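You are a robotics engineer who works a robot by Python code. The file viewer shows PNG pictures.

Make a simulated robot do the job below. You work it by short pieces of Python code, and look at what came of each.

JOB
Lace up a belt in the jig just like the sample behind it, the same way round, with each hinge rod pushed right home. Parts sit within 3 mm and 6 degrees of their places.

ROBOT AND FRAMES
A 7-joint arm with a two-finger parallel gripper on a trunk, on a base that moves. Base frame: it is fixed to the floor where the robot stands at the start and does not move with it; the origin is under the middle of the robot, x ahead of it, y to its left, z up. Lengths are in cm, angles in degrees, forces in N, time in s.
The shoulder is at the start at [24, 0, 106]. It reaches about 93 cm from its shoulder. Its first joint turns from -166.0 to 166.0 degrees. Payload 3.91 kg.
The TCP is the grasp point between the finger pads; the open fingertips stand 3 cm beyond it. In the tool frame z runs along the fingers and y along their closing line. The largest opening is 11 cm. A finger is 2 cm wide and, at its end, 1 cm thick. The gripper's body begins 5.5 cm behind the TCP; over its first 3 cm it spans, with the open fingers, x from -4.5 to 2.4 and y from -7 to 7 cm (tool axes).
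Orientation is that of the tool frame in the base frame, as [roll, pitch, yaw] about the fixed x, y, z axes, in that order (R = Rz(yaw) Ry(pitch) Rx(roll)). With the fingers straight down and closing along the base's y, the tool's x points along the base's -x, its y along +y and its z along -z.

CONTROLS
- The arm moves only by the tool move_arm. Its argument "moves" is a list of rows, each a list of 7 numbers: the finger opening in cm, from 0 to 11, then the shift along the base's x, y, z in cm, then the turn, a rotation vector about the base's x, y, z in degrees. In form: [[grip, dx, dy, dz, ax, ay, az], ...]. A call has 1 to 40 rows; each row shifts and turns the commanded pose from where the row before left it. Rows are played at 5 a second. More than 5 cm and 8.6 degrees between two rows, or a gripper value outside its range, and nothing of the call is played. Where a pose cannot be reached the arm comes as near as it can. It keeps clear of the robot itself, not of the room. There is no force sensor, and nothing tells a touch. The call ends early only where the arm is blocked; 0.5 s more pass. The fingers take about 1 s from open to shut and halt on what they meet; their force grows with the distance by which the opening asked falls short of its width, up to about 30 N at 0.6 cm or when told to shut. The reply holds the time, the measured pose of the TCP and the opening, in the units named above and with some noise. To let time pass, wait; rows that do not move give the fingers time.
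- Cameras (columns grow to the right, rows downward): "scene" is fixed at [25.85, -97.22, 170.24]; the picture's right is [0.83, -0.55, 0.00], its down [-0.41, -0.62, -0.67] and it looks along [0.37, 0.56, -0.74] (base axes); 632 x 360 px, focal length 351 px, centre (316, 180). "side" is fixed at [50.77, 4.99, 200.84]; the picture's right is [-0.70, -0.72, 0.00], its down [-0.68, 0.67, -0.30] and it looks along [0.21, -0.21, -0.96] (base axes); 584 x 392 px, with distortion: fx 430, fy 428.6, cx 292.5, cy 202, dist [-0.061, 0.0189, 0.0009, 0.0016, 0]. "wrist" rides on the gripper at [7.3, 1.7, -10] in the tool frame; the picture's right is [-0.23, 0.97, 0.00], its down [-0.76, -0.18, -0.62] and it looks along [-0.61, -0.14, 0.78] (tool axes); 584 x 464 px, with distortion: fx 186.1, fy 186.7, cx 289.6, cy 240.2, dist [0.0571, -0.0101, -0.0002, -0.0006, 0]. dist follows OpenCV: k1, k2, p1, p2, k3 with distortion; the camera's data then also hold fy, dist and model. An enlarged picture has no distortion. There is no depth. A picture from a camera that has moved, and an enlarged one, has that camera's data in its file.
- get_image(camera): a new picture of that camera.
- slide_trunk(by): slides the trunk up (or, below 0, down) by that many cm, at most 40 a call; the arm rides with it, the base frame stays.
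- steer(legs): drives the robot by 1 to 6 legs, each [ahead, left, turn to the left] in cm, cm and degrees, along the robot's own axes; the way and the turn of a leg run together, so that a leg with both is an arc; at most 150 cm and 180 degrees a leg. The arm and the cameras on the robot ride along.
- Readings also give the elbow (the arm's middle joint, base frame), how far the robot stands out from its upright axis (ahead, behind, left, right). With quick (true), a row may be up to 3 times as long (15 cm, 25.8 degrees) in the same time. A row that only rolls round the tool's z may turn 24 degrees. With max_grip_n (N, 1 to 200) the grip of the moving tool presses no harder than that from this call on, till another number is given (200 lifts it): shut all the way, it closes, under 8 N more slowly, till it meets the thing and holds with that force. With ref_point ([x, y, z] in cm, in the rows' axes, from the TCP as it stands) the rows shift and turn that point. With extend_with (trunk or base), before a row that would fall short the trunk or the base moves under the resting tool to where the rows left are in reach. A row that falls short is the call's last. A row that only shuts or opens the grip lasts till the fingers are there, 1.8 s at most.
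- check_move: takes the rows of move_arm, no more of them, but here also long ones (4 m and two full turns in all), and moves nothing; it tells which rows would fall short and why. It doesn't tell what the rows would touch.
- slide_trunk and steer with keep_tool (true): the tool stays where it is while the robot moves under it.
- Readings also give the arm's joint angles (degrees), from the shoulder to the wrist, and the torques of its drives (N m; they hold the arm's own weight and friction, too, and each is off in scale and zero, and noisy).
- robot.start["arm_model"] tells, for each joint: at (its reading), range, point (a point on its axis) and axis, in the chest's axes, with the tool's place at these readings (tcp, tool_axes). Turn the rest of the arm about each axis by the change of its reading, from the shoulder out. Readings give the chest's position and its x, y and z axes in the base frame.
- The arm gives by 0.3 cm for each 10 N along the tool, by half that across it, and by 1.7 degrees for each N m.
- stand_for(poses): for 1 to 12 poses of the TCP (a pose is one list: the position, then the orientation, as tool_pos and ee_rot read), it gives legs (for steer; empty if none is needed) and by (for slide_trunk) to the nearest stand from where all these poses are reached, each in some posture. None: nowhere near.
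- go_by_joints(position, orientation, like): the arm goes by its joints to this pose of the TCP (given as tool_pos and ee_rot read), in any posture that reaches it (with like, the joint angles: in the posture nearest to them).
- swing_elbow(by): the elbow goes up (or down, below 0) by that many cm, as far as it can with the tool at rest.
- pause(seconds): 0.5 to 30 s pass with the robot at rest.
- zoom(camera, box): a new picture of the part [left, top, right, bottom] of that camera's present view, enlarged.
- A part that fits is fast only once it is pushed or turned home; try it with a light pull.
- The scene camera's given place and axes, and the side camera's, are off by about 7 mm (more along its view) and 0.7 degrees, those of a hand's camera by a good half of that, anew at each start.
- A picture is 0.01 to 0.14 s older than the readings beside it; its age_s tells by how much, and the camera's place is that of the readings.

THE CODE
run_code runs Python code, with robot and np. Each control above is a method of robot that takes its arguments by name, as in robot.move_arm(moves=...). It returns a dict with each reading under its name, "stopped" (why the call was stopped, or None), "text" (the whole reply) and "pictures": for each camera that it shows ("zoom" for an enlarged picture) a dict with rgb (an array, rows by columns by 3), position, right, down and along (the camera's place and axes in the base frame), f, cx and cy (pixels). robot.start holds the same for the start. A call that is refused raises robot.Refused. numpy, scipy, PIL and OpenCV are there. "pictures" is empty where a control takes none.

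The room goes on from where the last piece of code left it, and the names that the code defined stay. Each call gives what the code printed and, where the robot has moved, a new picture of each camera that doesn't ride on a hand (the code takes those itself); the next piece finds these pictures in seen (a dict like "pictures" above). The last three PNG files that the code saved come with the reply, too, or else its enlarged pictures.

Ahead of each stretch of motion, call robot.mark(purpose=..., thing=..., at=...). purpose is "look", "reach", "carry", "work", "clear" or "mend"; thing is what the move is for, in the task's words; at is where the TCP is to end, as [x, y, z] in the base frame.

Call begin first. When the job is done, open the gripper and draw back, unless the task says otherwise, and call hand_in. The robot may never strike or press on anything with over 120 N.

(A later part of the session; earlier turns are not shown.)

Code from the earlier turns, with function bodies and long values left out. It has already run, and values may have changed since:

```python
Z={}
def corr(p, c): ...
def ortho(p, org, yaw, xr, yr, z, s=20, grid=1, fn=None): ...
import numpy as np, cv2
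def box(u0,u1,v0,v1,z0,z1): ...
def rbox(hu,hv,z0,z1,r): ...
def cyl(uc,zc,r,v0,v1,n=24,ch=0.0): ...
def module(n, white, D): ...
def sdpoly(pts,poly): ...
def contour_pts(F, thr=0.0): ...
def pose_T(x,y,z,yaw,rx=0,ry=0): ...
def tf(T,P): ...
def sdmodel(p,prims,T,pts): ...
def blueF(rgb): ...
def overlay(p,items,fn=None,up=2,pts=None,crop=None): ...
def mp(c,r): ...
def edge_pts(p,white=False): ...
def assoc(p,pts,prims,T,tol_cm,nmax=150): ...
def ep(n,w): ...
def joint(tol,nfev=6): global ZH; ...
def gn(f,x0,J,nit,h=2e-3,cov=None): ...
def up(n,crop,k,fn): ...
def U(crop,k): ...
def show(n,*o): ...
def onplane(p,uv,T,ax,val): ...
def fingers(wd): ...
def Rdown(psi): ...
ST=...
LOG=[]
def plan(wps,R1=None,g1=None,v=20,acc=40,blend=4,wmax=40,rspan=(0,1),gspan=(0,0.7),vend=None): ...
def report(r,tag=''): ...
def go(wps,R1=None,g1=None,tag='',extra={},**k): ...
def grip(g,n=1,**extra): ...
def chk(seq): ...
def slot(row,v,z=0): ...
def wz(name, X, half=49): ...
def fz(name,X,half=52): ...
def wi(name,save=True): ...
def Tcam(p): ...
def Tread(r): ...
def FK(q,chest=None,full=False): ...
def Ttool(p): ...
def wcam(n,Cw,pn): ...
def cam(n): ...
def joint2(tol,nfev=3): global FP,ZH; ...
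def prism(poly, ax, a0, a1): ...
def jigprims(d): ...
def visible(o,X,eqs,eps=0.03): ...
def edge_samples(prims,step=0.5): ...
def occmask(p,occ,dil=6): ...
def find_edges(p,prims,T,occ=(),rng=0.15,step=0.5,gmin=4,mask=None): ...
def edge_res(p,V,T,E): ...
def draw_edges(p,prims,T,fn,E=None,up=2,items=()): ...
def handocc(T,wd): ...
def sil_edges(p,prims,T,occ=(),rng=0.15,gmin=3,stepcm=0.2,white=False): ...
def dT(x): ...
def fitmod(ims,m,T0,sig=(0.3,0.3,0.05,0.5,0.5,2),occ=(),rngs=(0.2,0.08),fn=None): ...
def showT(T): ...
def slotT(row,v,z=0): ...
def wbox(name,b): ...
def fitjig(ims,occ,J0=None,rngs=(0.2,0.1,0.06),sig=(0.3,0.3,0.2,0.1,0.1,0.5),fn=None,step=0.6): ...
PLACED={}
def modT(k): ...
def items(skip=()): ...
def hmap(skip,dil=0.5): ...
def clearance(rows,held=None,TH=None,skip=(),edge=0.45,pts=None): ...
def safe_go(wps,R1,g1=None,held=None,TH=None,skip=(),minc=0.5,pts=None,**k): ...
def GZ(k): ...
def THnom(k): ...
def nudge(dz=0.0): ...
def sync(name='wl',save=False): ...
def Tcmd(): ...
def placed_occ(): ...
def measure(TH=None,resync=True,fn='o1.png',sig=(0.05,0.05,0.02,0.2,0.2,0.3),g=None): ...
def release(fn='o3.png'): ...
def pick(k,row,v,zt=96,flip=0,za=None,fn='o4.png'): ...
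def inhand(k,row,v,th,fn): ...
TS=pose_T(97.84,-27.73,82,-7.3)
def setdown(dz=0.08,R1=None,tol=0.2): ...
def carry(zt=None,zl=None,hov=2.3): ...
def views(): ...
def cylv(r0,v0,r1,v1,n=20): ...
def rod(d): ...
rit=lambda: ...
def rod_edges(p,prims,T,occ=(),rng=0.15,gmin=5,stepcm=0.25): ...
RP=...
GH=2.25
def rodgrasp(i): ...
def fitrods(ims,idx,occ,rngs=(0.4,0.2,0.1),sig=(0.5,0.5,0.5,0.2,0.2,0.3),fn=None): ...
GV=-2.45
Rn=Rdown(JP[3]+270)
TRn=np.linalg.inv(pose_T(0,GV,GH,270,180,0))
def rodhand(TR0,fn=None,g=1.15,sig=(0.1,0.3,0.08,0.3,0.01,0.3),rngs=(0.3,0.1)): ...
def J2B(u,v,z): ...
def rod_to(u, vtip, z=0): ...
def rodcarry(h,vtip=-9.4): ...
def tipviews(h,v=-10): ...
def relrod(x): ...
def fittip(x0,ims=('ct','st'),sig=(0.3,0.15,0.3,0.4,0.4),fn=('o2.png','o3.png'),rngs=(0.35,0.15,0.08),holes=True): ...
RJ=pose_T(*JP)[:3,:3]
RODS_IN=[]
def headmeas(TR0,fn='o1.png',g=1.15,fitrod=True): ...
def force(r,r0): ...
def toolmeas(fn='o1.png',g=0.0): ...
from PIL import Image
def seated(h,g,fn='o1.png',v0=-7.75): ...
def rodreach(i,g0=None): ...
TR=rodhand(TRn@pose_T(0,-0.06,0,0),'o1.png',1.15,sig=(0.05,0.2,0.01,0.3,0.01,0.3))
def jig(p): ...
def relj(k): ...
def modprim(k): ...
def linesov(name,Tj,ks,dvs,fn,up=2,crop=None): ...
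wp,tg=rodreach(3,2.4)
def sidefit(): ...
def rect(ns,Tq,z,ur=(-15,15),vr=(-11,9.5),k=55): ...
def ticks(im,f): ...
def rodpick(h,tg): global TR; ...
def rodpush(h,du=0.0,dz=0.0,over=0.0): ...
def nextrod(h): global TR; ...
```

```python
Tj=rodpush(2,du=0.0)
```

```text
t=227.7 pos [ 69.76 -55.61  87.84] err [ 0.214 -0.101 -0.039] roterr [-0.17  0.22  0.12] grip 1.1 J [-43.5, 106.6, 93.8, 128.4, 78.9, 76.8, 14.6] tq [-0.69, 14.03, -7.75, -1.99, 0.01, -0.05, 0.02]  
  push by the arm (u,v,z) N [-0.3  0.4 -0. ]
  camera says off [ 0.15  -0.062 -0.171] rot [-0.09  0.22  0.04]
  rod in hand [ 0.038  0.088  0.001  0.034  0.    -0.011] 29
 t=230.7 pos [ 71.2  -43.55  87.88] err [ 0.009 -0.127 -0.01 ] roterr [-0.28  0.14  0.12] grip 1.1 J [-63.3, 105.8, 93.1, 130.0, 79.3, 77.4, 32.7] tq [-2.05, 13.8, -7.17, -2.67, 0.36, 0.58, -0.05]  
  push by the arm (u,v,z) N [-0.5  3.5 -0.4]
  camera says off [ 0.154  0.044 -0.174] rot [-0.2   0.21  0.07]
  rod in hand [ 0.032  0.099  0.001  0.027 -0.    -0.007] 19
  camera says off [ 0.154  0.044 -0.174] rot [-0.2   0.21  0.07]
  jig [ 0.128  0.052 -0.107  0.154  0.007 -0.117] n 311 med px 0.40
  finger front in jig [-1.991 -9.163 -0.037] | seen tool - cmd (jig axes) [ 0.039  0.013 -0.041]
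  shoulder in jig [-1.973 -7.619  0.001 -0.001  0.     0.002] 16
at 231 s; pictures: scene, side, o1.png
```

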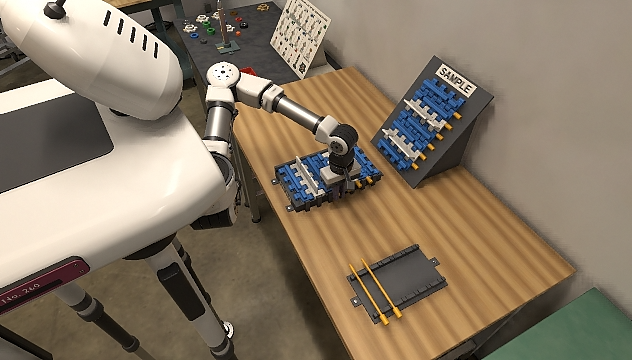

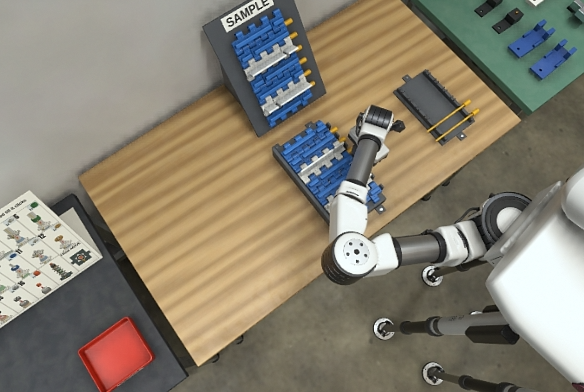

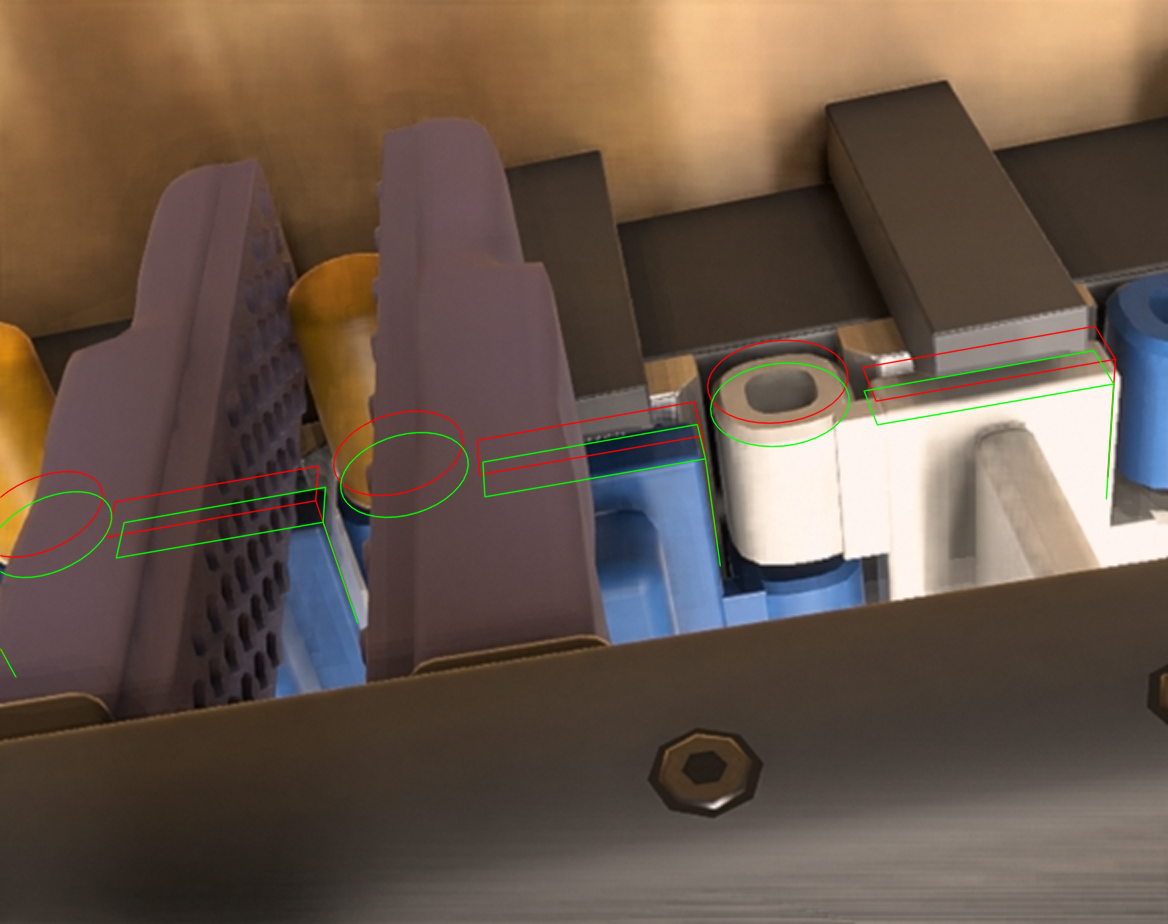

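```python
RODS_IN.append(2)
_rg=lambda i: tf(pose_T(*RP[i]),[0,GV,GH])[0]
def rodgrasp(i): return _rg(i)+RJ@[-0.06,-0.08,0.04]
x=nextrod(1)
```

```text
grip t=231.5 pos [ 71.25 -43.41  87.86] err [ 0.059  0.013 -0.03 ] roterr [ 0.09 -0.11  0.12] grip 2.39 J [-63.4, 106.0, 93.1, 130.2, 79.7, 77.5, 32.5] tq [-0.22, 13.95, -7.57, -1.32, 0.0, 0.13, -0.12]  
 t=235.0 pos [ 61.23 -81.94  86.63] err [ 0.01  -0.053 -0.112] roterr [ 0.18 -0.13  0.12] grip 2.41 J [2.8, 104.5, 98.2, 108.4, 78.6, 78.1, -11.2] tq [-0.17, 16.67, -9.05, -1.71, 0.04, -0.14, -0.11]  
  jig [-0.107  0.044  0.295  0.045  0.182 -0.016] n 595 med px 0.31
  camera says off [ 0.159  0.03  -0.028] rot [ 0.2  -0.21  0.14]
  rods [ 0.098  0.055  0.076 -0.008  0.034 -0.006] 64 0.2920608992520662
  rod from hand [-0.054  0.003  0.104]
grip t=235.8 pos [ 61.23 -81.94  86.63] err [ 0.01  -0.053 -0.112] roterr [ 0.18 -0.13  0.12] grip 1.13 J [2.8, 104.5, 98.2, 108.4, 78.6, 78.1, -11.2] tq [-0.25, 16.54, -9.16, -1.96, -0.01, -0.06, -0.07]  
  camera says off [ 0.151  0.028 -0.029] rot [ 0.19 -0.22  0.13]
  rod in hand [ 0.024  0.107  0.001  0.016 -0.    -0.005] 29
 t=239.0 pos [ 64.93 -59.92  87.79] err [ 0.019  0.023 -0.089] roterr [ 0.09 -0.11  0.12] grip 1.13 J [-36.4, 107.1, 92.6, 132.9, 79.1, 76.7, 2.8] tq [-0.04, 13.38, -7.67, -1.97, 0.0, 0.0, -0.04]  
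  tip [-6.02  -9.436  0.109 -0.138 -0.034] sd [0.023 0.054 0.058 0.109 0.346] [111, 147]
  across the view 0.035 cmd [ -6.024 -27.355   2.249]
at 239 s; pictures: scene, side, o3.png, o1.png, o2.png
```

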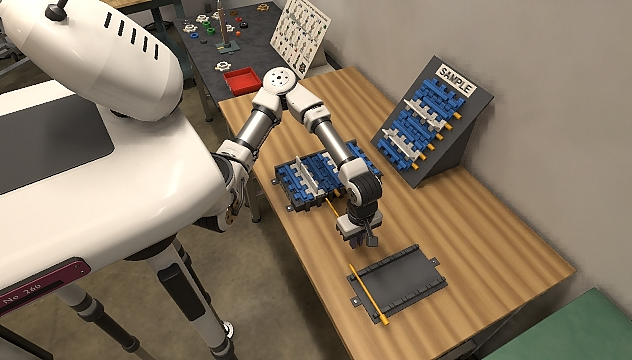

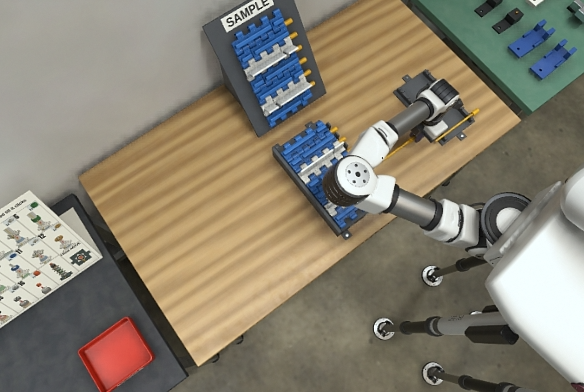

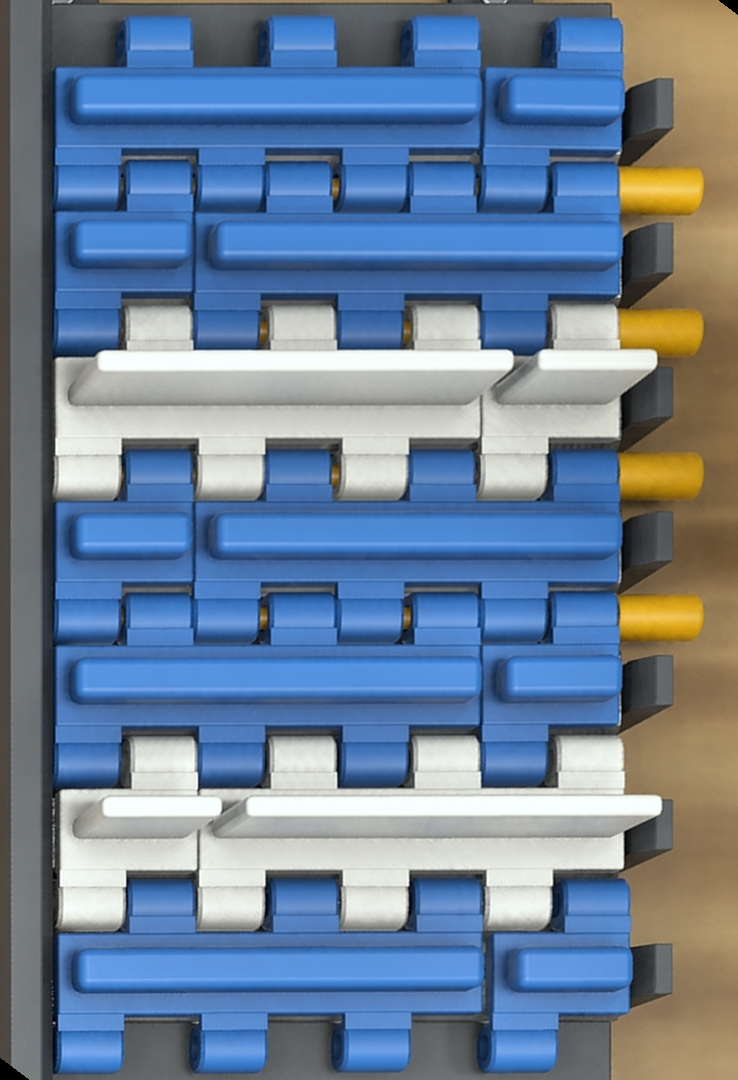

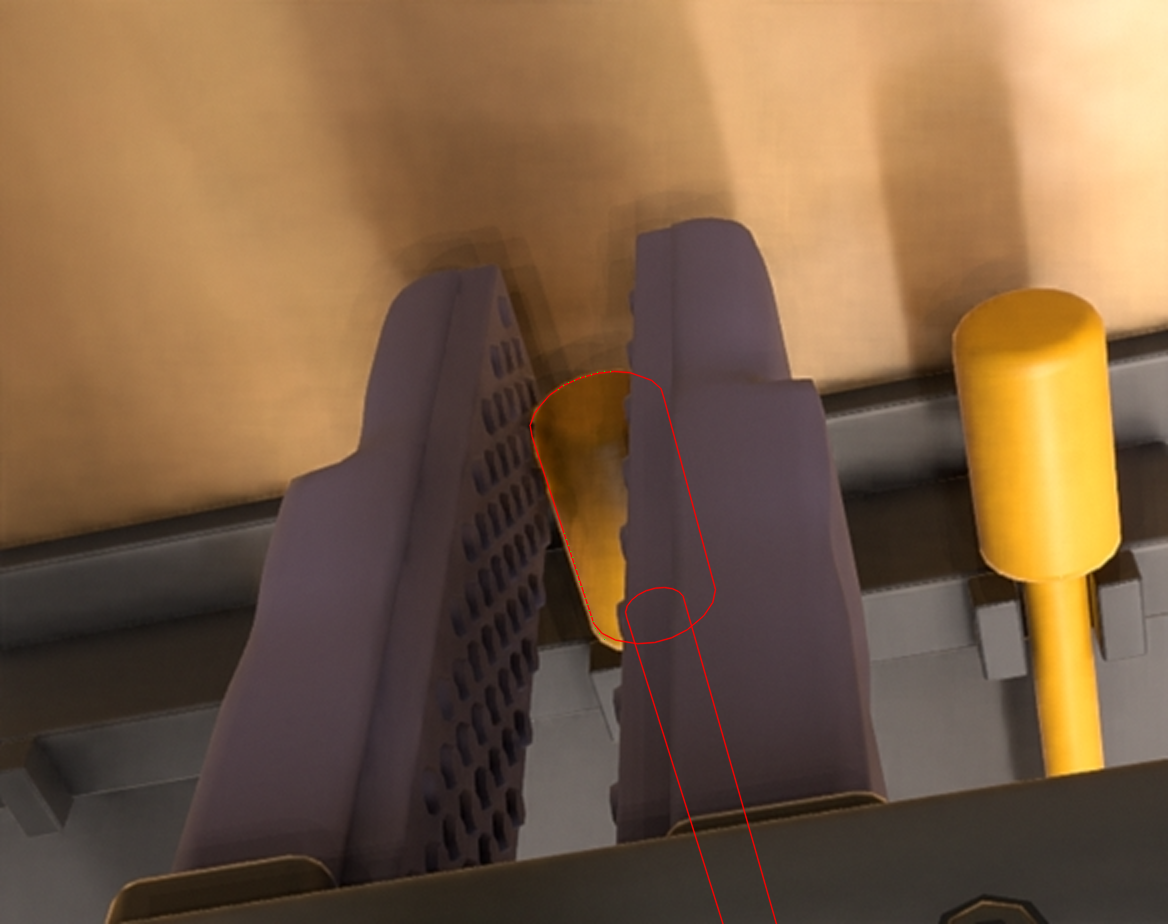

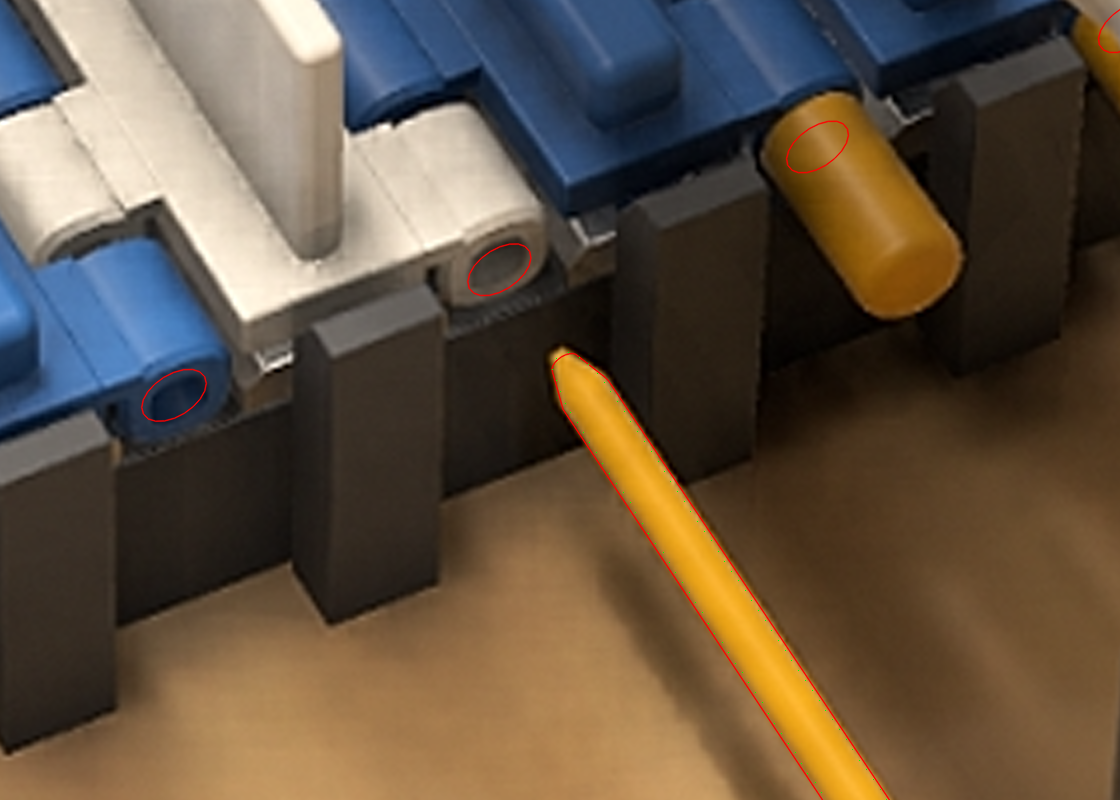

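```python
Tj=rodpush(1,du=0.0,dz=-0.03,over=-0.03)
```

```text
t=240.9 pos [ 65.63 -54.97  87.83] err [ 0.048  0.018 -0.019] roterr [ 0.09 -0.11  0.12] grip 1.13 J [-45.8, 106.9, 91.8, 135.7, 79.4, 76.8, 9.3] tq [0.16, 12.57, -7.65, -2.11, -0.06, -0.01, -0.12]  
  push by the arm (u,v,z) N [-0.2 -0.1 -0.2]
  camera says off [ 0.056  0.062 -0.015] rot [ 0.14 -0.17  0.16]
  rod in hand [ 0.031  0.105  0.001  0.035  0.    -0.025] 29
 t=243.8 pos [ 67.26 -43.32  87.76] err [ 0.039 -0.389 -0.13 ] roterr [-0.41 -0.05  0.02] grip 1.13 J [-67.5, 105.6, 90.9, 137.3, 79.8, 77.7, 29.3] tq [-3.52, 14.07, -6.48, -3.67, 1.0, 1.59, -0.05]  
  push by the arm (u,v,z) N [ 0.5  8.4 -0.8]
  camera says off [ 0.037 -0.387 -0.108] rot [-0.29 -0.15 -0.02]
  rod in hand [ 0.019  0.111  0.001  0.033  0.    -0.027] 23
  camera says off [ 0.037 -0.387 -0.108] rot [-0.29 -0.15 -0.02]
  jig [ 0.064 -0.06  -0.042  0.102 -0.032 -0.071] n 274 med px 0.40
  finger front in jig [-5.975 -9.543 -0.039] | seen tool - cmd (jig axes) [ 0.04  -0.322 -0.043]
  shoulder in jig [-5.971 -7.989  0.001  0.003  0.    -0.004] 22
at 244 s; pictures: scene, side, o1.png
```

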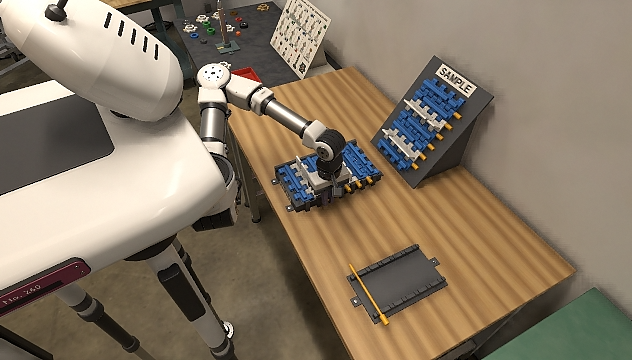

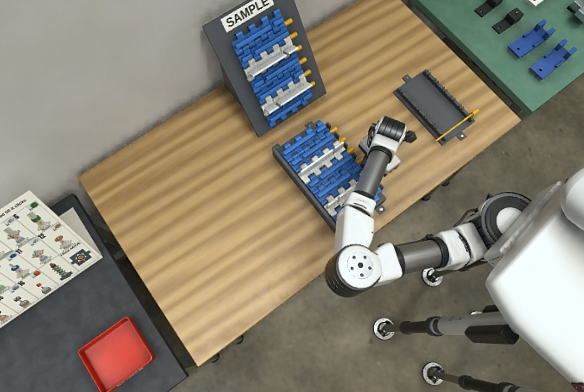

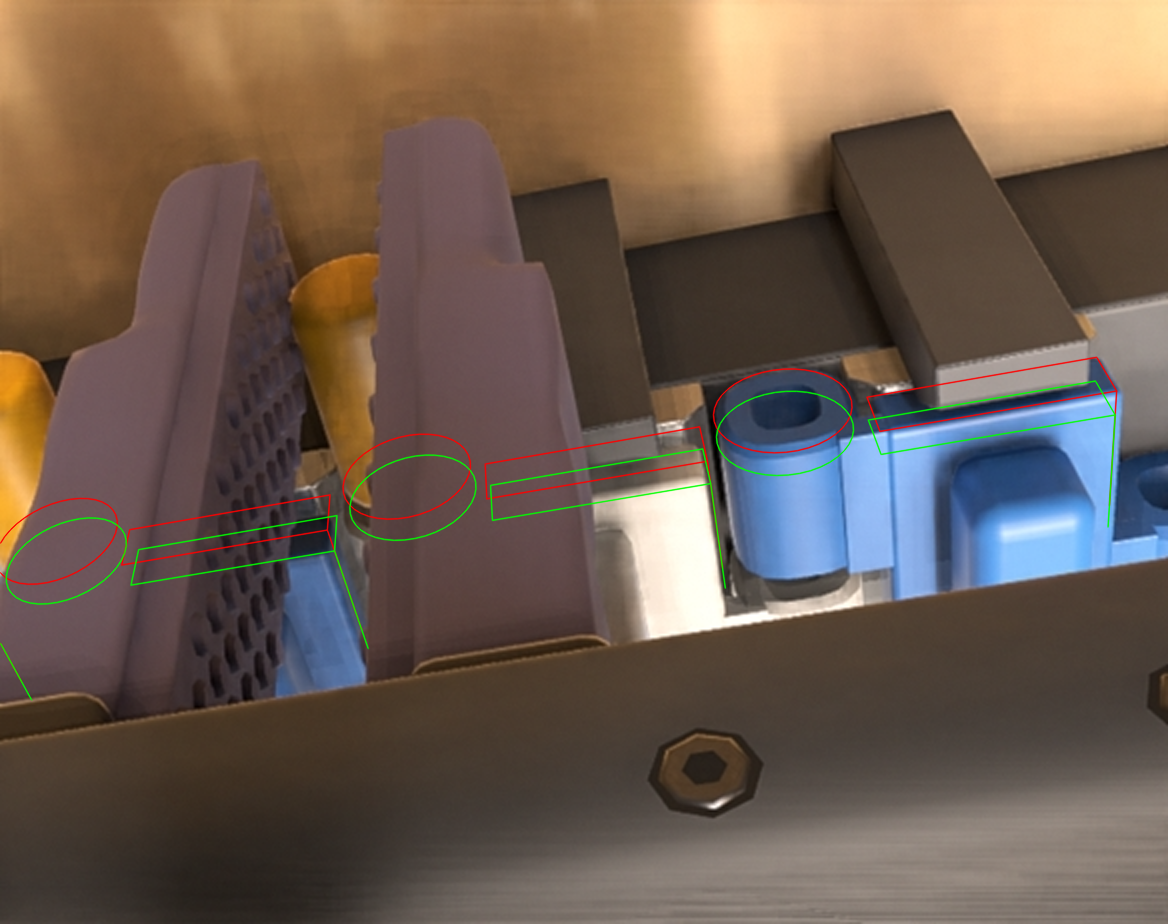

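```python
p0=ST['p'].copy();rfree=LOG[-2][2]
e=p0+RJ@[0,0.02,0.16]
robot.mark(purpose='work',thing='hinge rod for rows 2 and 3 (ease its head home)',at=list(map(float,e)))
rows=[[0,*(RJ@d),0,0,0] for d in np.array([[0,-0.2,0.06],[0,-0.15,0.10],[0,0.12,0.0],[0,0.15,0],[0,0.10,0]])]
r=robot.move_arm(moves=[list(map(float,x)) for x in rows]);ST.update(p=e,last=r);LOG.append((e.copy(),ST['R'],r));report(r,'')
force(r,rfree)
Tj=seated(1,1.15,fn=None,v0=-7.75)
wbox('wz1',(240,190,380,290));linesov('wz1',Tj,[k for k in PLACED if relj(k)[1,3]<-1 and abs(relj(k)[0,3]+6)<7],[0,0.3],'o1.png')
```

```text
t=245.0 pos [ 67.32 -43.13  87.96] err [ 0.096 -0.219 -0.09 ] roterr [-0.01 -0.1   0.12] grip 1.13 J [-67.7, 105.0, 90.5, 137.2, 80.2, 78.7, 29.2] tq [-1.51, 12.74, -7.16, -1.84, 0.18, 0.45, -0.04]  
  push by the arm (u,v,z) N [-0.2  2.4 -1. ]
  camera says off [ 0.126 -0.059 -0.142] rot [ 0.08 -0.17  0.06]
  jig [ 0.091 -0.012 -0.028  0.086  0.026 -0.116] n 266 med px 0.39
  finger front in jig [-5.954 -9.225  0.069] | seen tool - cmd (jig axes) [ 0.062 -0.038 -0.101]
  shoulder in jig [-5.93  -7.61   0.002 -0.002  0.     0.004] 15
at 245 s; pictures: scene, side, o1.png
```

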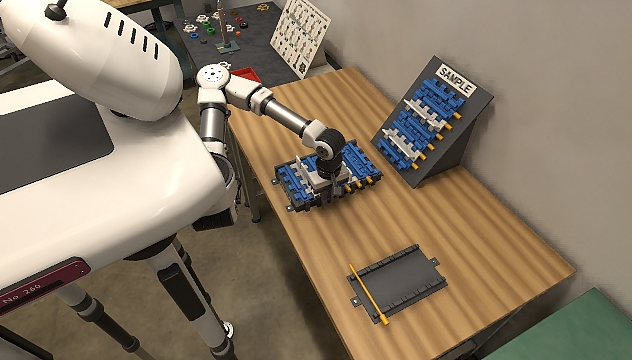

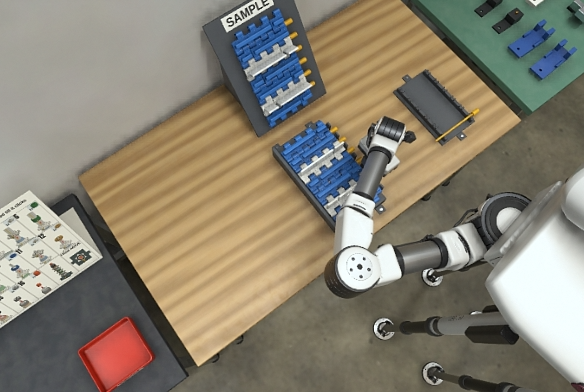

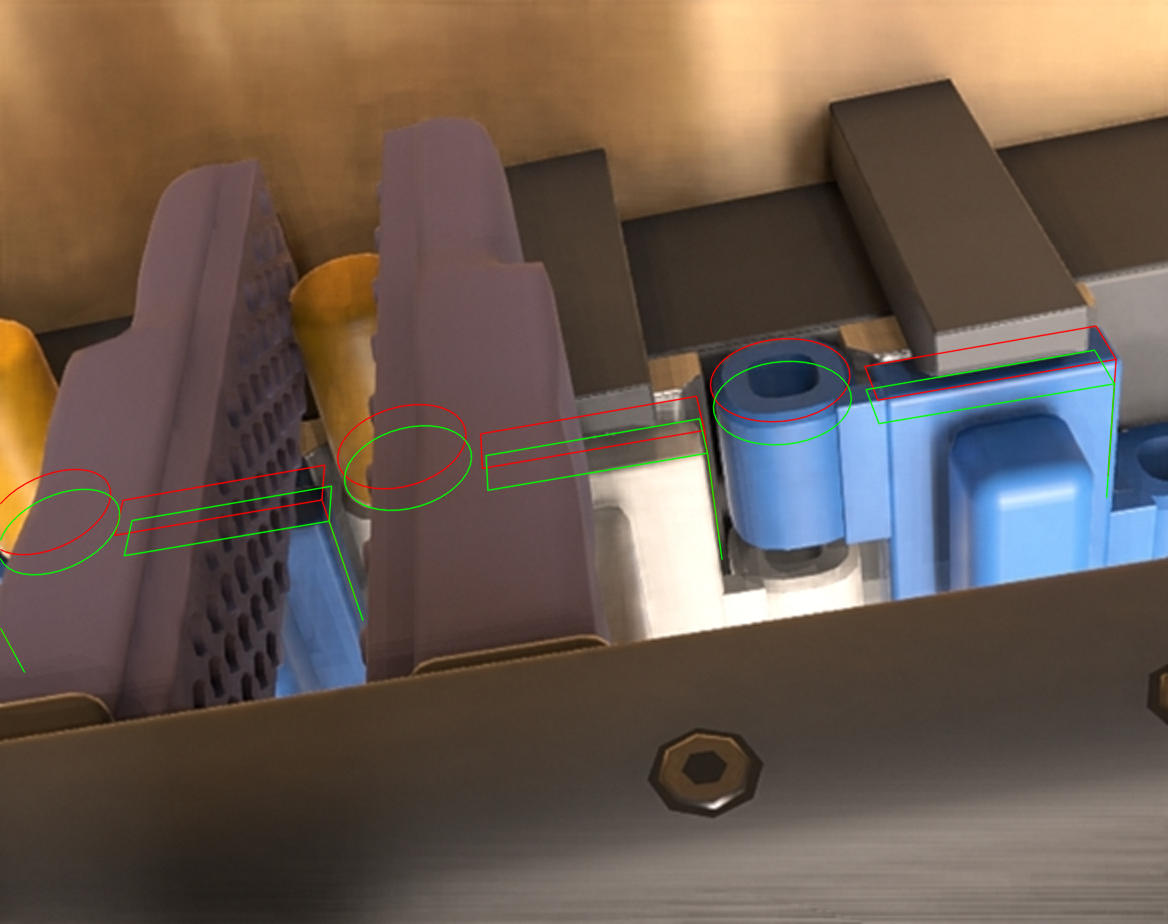

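```python
RODS_IN.append(1)
def rodgrasp(i): return _rg(i)+RJ@[-0.06,-0.1,0.0]
x=nextrod(0)
```

```text
grip t=246.1 pos [ 67.46 -42.94  87.92] err [ 0.236 -0.029 -0.13 ] roterr [-0.01 -0.1   0.12] grip 2.42 J [-67.8, 105.0, 90.5, 137.1, 80.2, 78.7, 29.4] tq [-0.06, 12.91, -7.51, -1.43, -0.01, -0.05, -0.07]  
 t=249.6 pos [ 57.51 -81.44  86.64] err [ 0.053 -0.024 -0.062] roterr [-0.01 -0.1   0.12] grip 2.42 J [3.7, 104.5, 97.4, 113.6, 79.5, 77.8, -17.5] tq [-0.56, 15.83, -8.92, -1.57, 0.07, -0.17, -0.09]  
  jig [-0.108  0.045  0.3    0.044  0.191 -0.018] n 592 med px 0.32
  camera says off [-0.005  0.062 -0.044] rot [ 0.03 -0.1   0.19]
  rods [-0.043 -0.017  0.154 -0.012  0.001  0.165] 29 0.17884625363194573
  rod from hand [-0.023 -0.078  0.198]
grip t=250.4 pos [ 57.51 -81.43  86.64] err [ 0.053 -0.014 -0.062] roterr [-0.01 -0.1   0.12] grip 1.12 J [3.7, 104.5, 97.4, 113.6, 79.5, 77.8, -17.5] tq [-0.25, 15.84, -8.97, -1.85, 0.02, -0.07, -0.09]  
  camera says off [ 0.005  0.072 -0.035] rot [ 0.03 -0.1   0.19]
  rod in hand [ 0.03   0.139  0.001  0.017 -0.    -0.011] 29
 t=253.5 pos [ 60.8  -59.36  87.77] err [-0.137  0.076 -0.109] roterr [0.14 0.28 0.02] grip 1.11 J [-37.1, 106.6, 91.1, 139.4, 79.6, 76.8, -3.1] tq [0.55, 12.2, -6.94, -1.77, 0.01, -0.02, -0.07]  
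  tip [-10.079  -9.443   0.071  -0.182  -0.001] sd [0.015 0.048 0.048 0.083 0.348] [112, 195]
  across the view -0.036 cmd [-10.03  -27.386   2.249]
at 254 s; pictures: scene, side, o3.png, o1.png, o2.png
```

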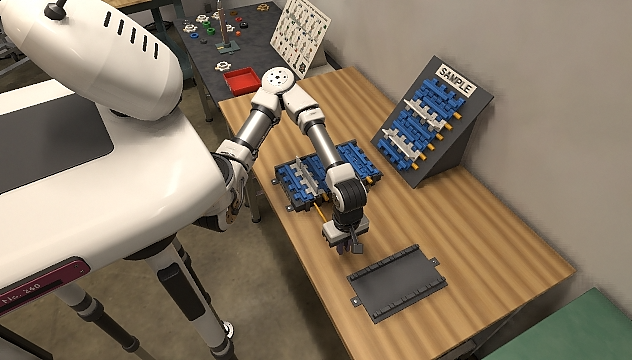

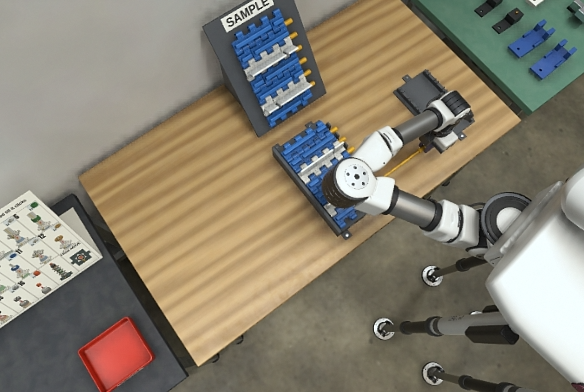

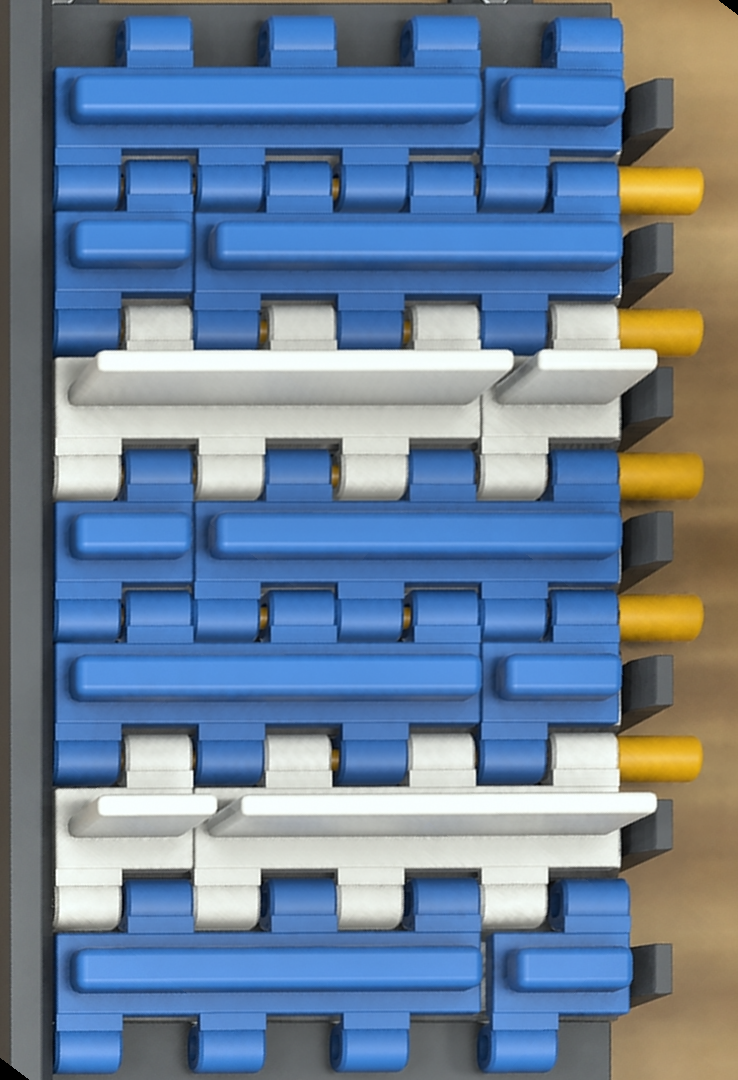

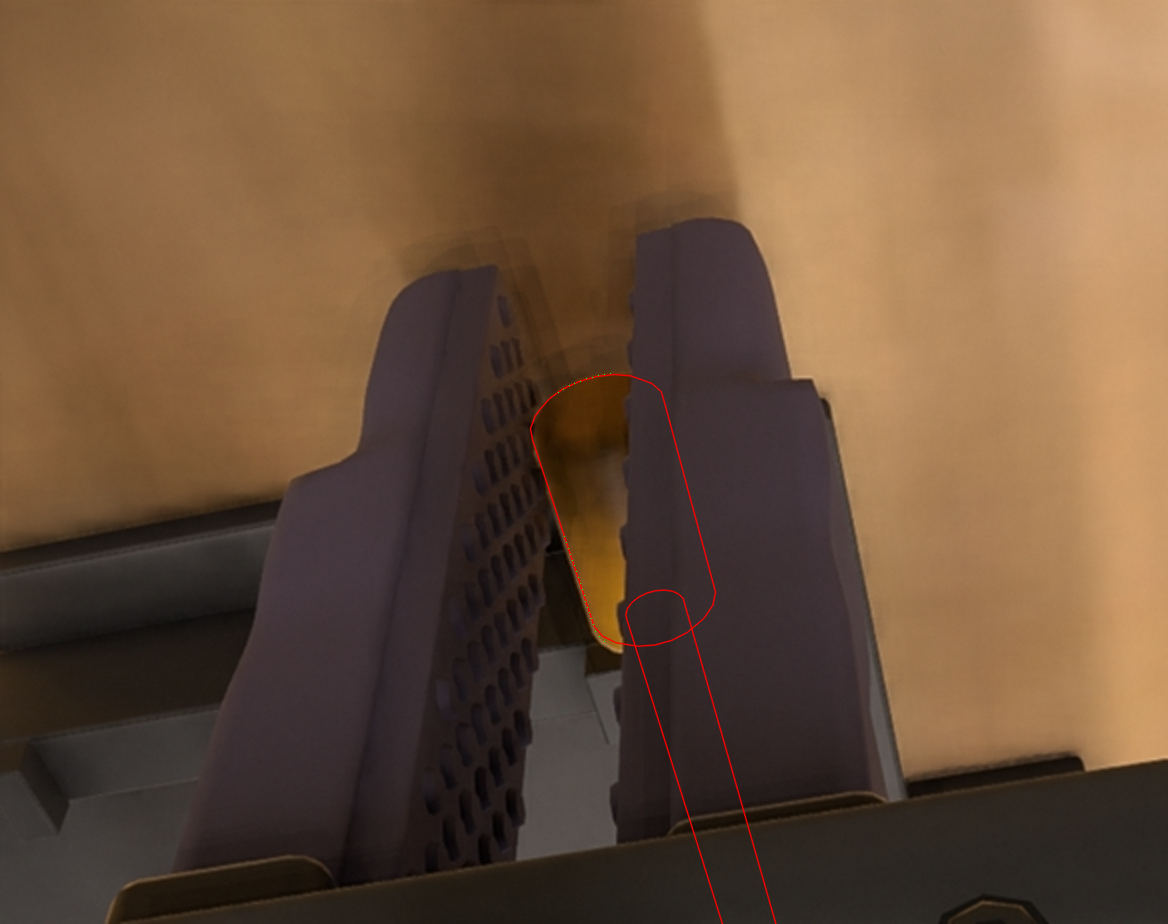

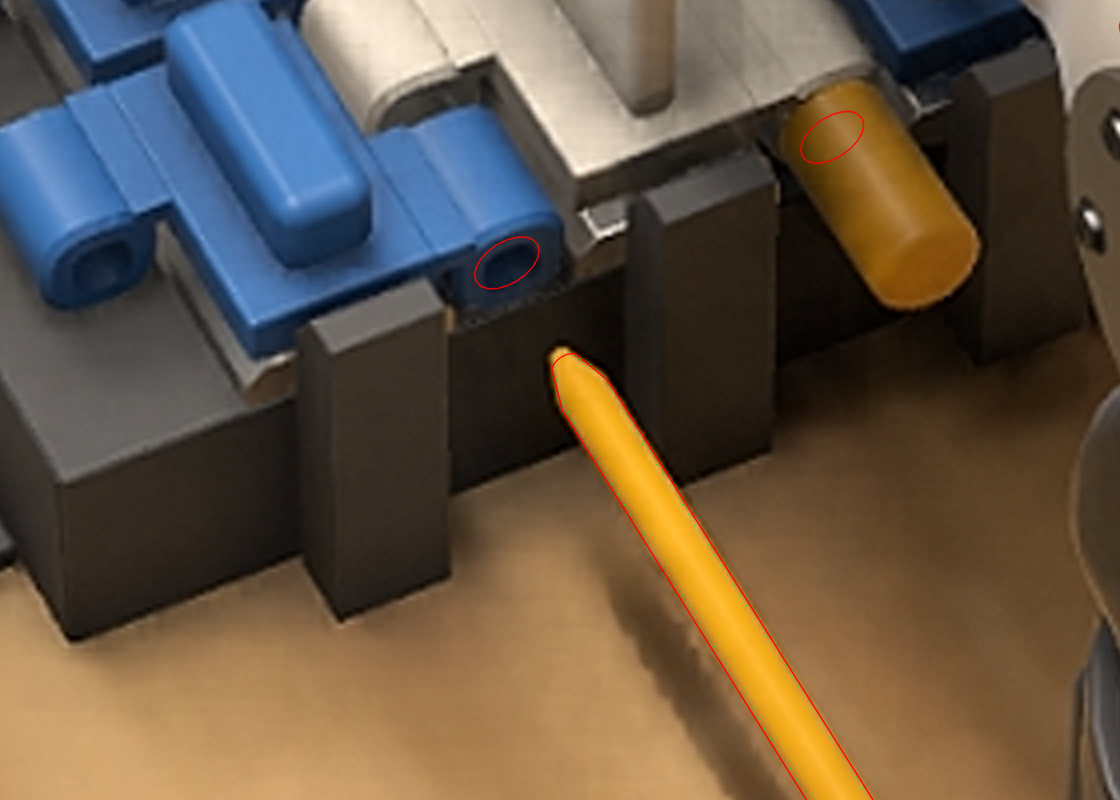

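```python
def rodpush(h,du=0.0,dz=0.0,over=0.0,zend=2.37):
    u=-10+4*h;rfree=ST['last'];off=2.45+showT(np.linalg.inv(TRn)@TR)[1]
    e=J2B(u-0.01,-7.60-off+over,zend)
    robot.mark(purpose='work',thing='hinge rod for rows %d and %d'%(h+1,h+2),at=list(map(float,e)))
    p0=ST['p'].copy()
    r=go([p0+RJ@[du,1.0,dz],p0+RJ@[du,5.0,dz]],Rn,v=4.5,acc=12,blend=0.5)
    F=force(r,rfree);T2=rodhand(TR,None,1.15,sig=(0.05,0.3,0.01,0.3,0.01,0.3))
    slip=(np.linalg.inv(TR)@T2)[1,3]
    assert F[1]<3 and abs(slip)<0.15,('resists',F,slip)
    rfree=r
    r=go([e],Rn,v=6,acc=10)
    F=force(r,rfree);T2=rodhand(TR,None,1.15,sig=(0.05,0.3,0.01,0.3,0.01,0.3))
    Tj=seated(h,1.15,fn=None,v0=-7.75)
    wbox('wz1',(240,190,380,290));linesov('wz1',Tj,[k for k in PLACED if relj(k)[1,3]<-1 and abs(relj(k)[0,3]-u)<7],[0,0.3],'o1.png')
    return Tj
Tj=rodpush(0,du=0.05,dz=0.0,over=-0.02)
```

```text
t=255.4 pos [ 61.74 -54.54  87.76] err [ 0.082 -0.052 -0.119] roterr [0.01 0.1  0.12] grip 1.11 J [-47.3, 106.3, 90.3, 142.1, 79.8, 77.1, 4.2] tq [-0.32, 11.83, -6.7, -1.94, -0.07, 0.03, -0.13]  
  push by the arm (u,v,z) N [-0.2  0.4 -0.3]
  camera says off [ 0.25   0.041 -0.001] rot [0.14 0.2  0.13]
  rod in hand [ 0.031  0.138  0.001  0.038  0.    -0.033] 29
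 t=258.4 pos [ 63.41 -42.43  87.92] err [ 0.146 -0.014 -0.08 ] roterr [0.03 0.2  0.02] grip 1.11 J [-72.3, 104.7, 88.9, 143.9, 80.2, 78.8, 27.1] tq [-1.36, 12.28, -6.31, -2.01, 0.33, 0.77, -0.04]  
  push by the arm (u,v,z) N [-0.   3.6 -0.7]
  camera says off [ 0.1    0.    -0.051] rot [0.   0.23 0.03]
  rod in hand [ 0.02   0.14   0.001  0.018  0.    -0.02 ] 12
  camera says off [ 0.1    0.    -0.051] rot [0.   0.23 0.03]
  jig [-0.012 -0.01   0.015  0.175  0.193 -0.006] n 200 med px 0.29
  finger front in jig [-9.908 -9.207  0.049] | seen tool - cmd (jig axes) [ 0.105  0.03  -0.068]
  shoulder in jig [-9.921 -7.577  0.002 -0.001 -0.     0.007] 10
at 258 s; pictures: scene, side, o1.png
```

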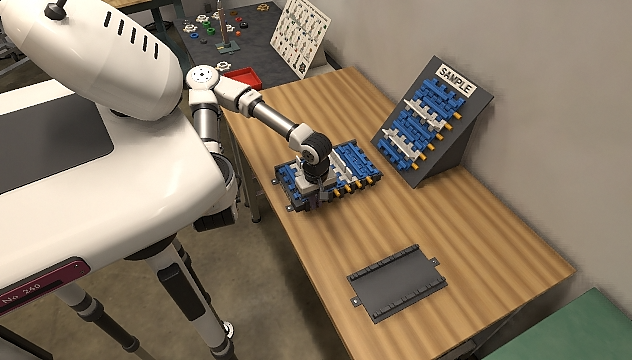

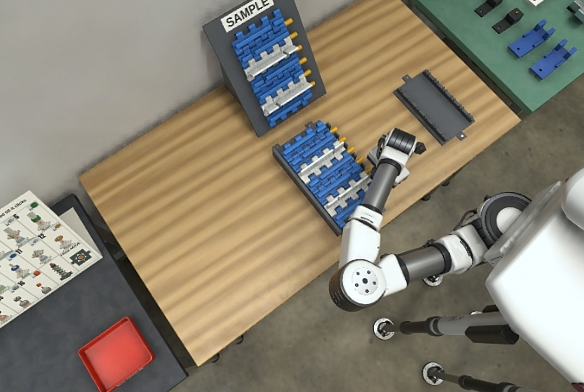

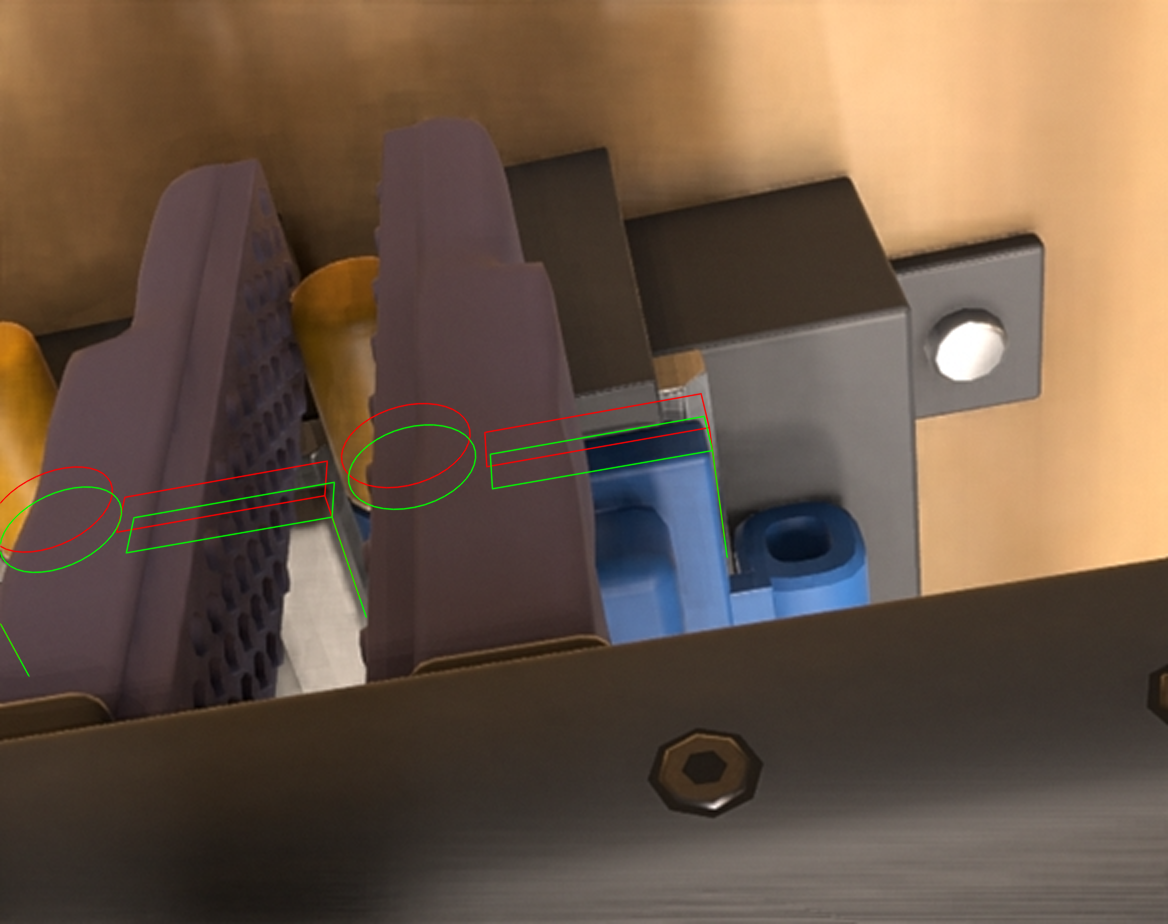

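```python
RODS_IN.append(0)
p0=ST['p'].copy();e=np.array([60.,-77.,99.])
robot.mark(purpose='clear',thing='finished belt',at=list(map(float,e)))
grip(2.4)
wp=[p0+RJ@[0,-4.5,0.6],e];k=dict(v=20,acc=25,blend=3,gspan=(0.35,0.9))
rows,*_=plan(wp,Rn,8.0,**k);t=robot.check_move(moves=rows)['text'];assert t.startswith('every row is in reach'),t
go(wp,Rn,8.0,**k)
ns,Tq=sidefit();im,f=rect(ns,Tq,0.62,k=36)
# the sample, rectified in the same way
print(TS if isinstance(TS,np.ndarray) else type(TS))
Image.fromarray(im).save('o1.png')
z=robot.zoom(camera='side',box=[190,0,420,245]);Image.fromarray(z['pictures']['zoom']['rgb']).resize((z['pictures']['zoom']['rgb'].shape[1]*2,z['pictures']['zoom']['rgb'].shape[0]*2),Image.LANCZOS).save('o2.png')
fz('cF',J2B(0,-3,0),62);Image.fromarray(Z['cF']['rgb']).resize((1264,720),Image.LANCZOS).save('o3.png')
```

```text
grip t=259.1 pos [ 63.34 -42.44  87.97] err [ 0.076 -0.024 -0.03 ] roterr [0.03 0.2  0.02] grip 2.4 J [-72.5, 104.6, 89.0, 143.8, 80.2, 78.9, 27.3] tq [0.45, 12.6, -6.62, -1.67, -0.02, -0.02, -0.13]  
 t=262.5 pos [ 60.13 -77.14  98.95] err [ 0.13 -0.14 -0.05] roterr [ 0.01  0.1  -0.08] grip 7.95 J [-6.4, 108.9, 81.0, 113.7, 69.0, 90.2, -10.9] tq [0.13, 15.11, -8.28, -3.17, -0.08, 0.0, -0.12]  
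  jig [-0.106  0.043  0.284  0.054  0.17  -0.013] n 574 med px 0.30
[[  0.992   0.127   0.     97.84 ]
 [ -0.127   0.992  -0.    -27.73 ]
 [ -0.      0.      1.     82.   ]
 [  0.      0.      0.      1.   ]]
at 263 s; pictures: scene, side, o1.png, o2.png, o3.png
```

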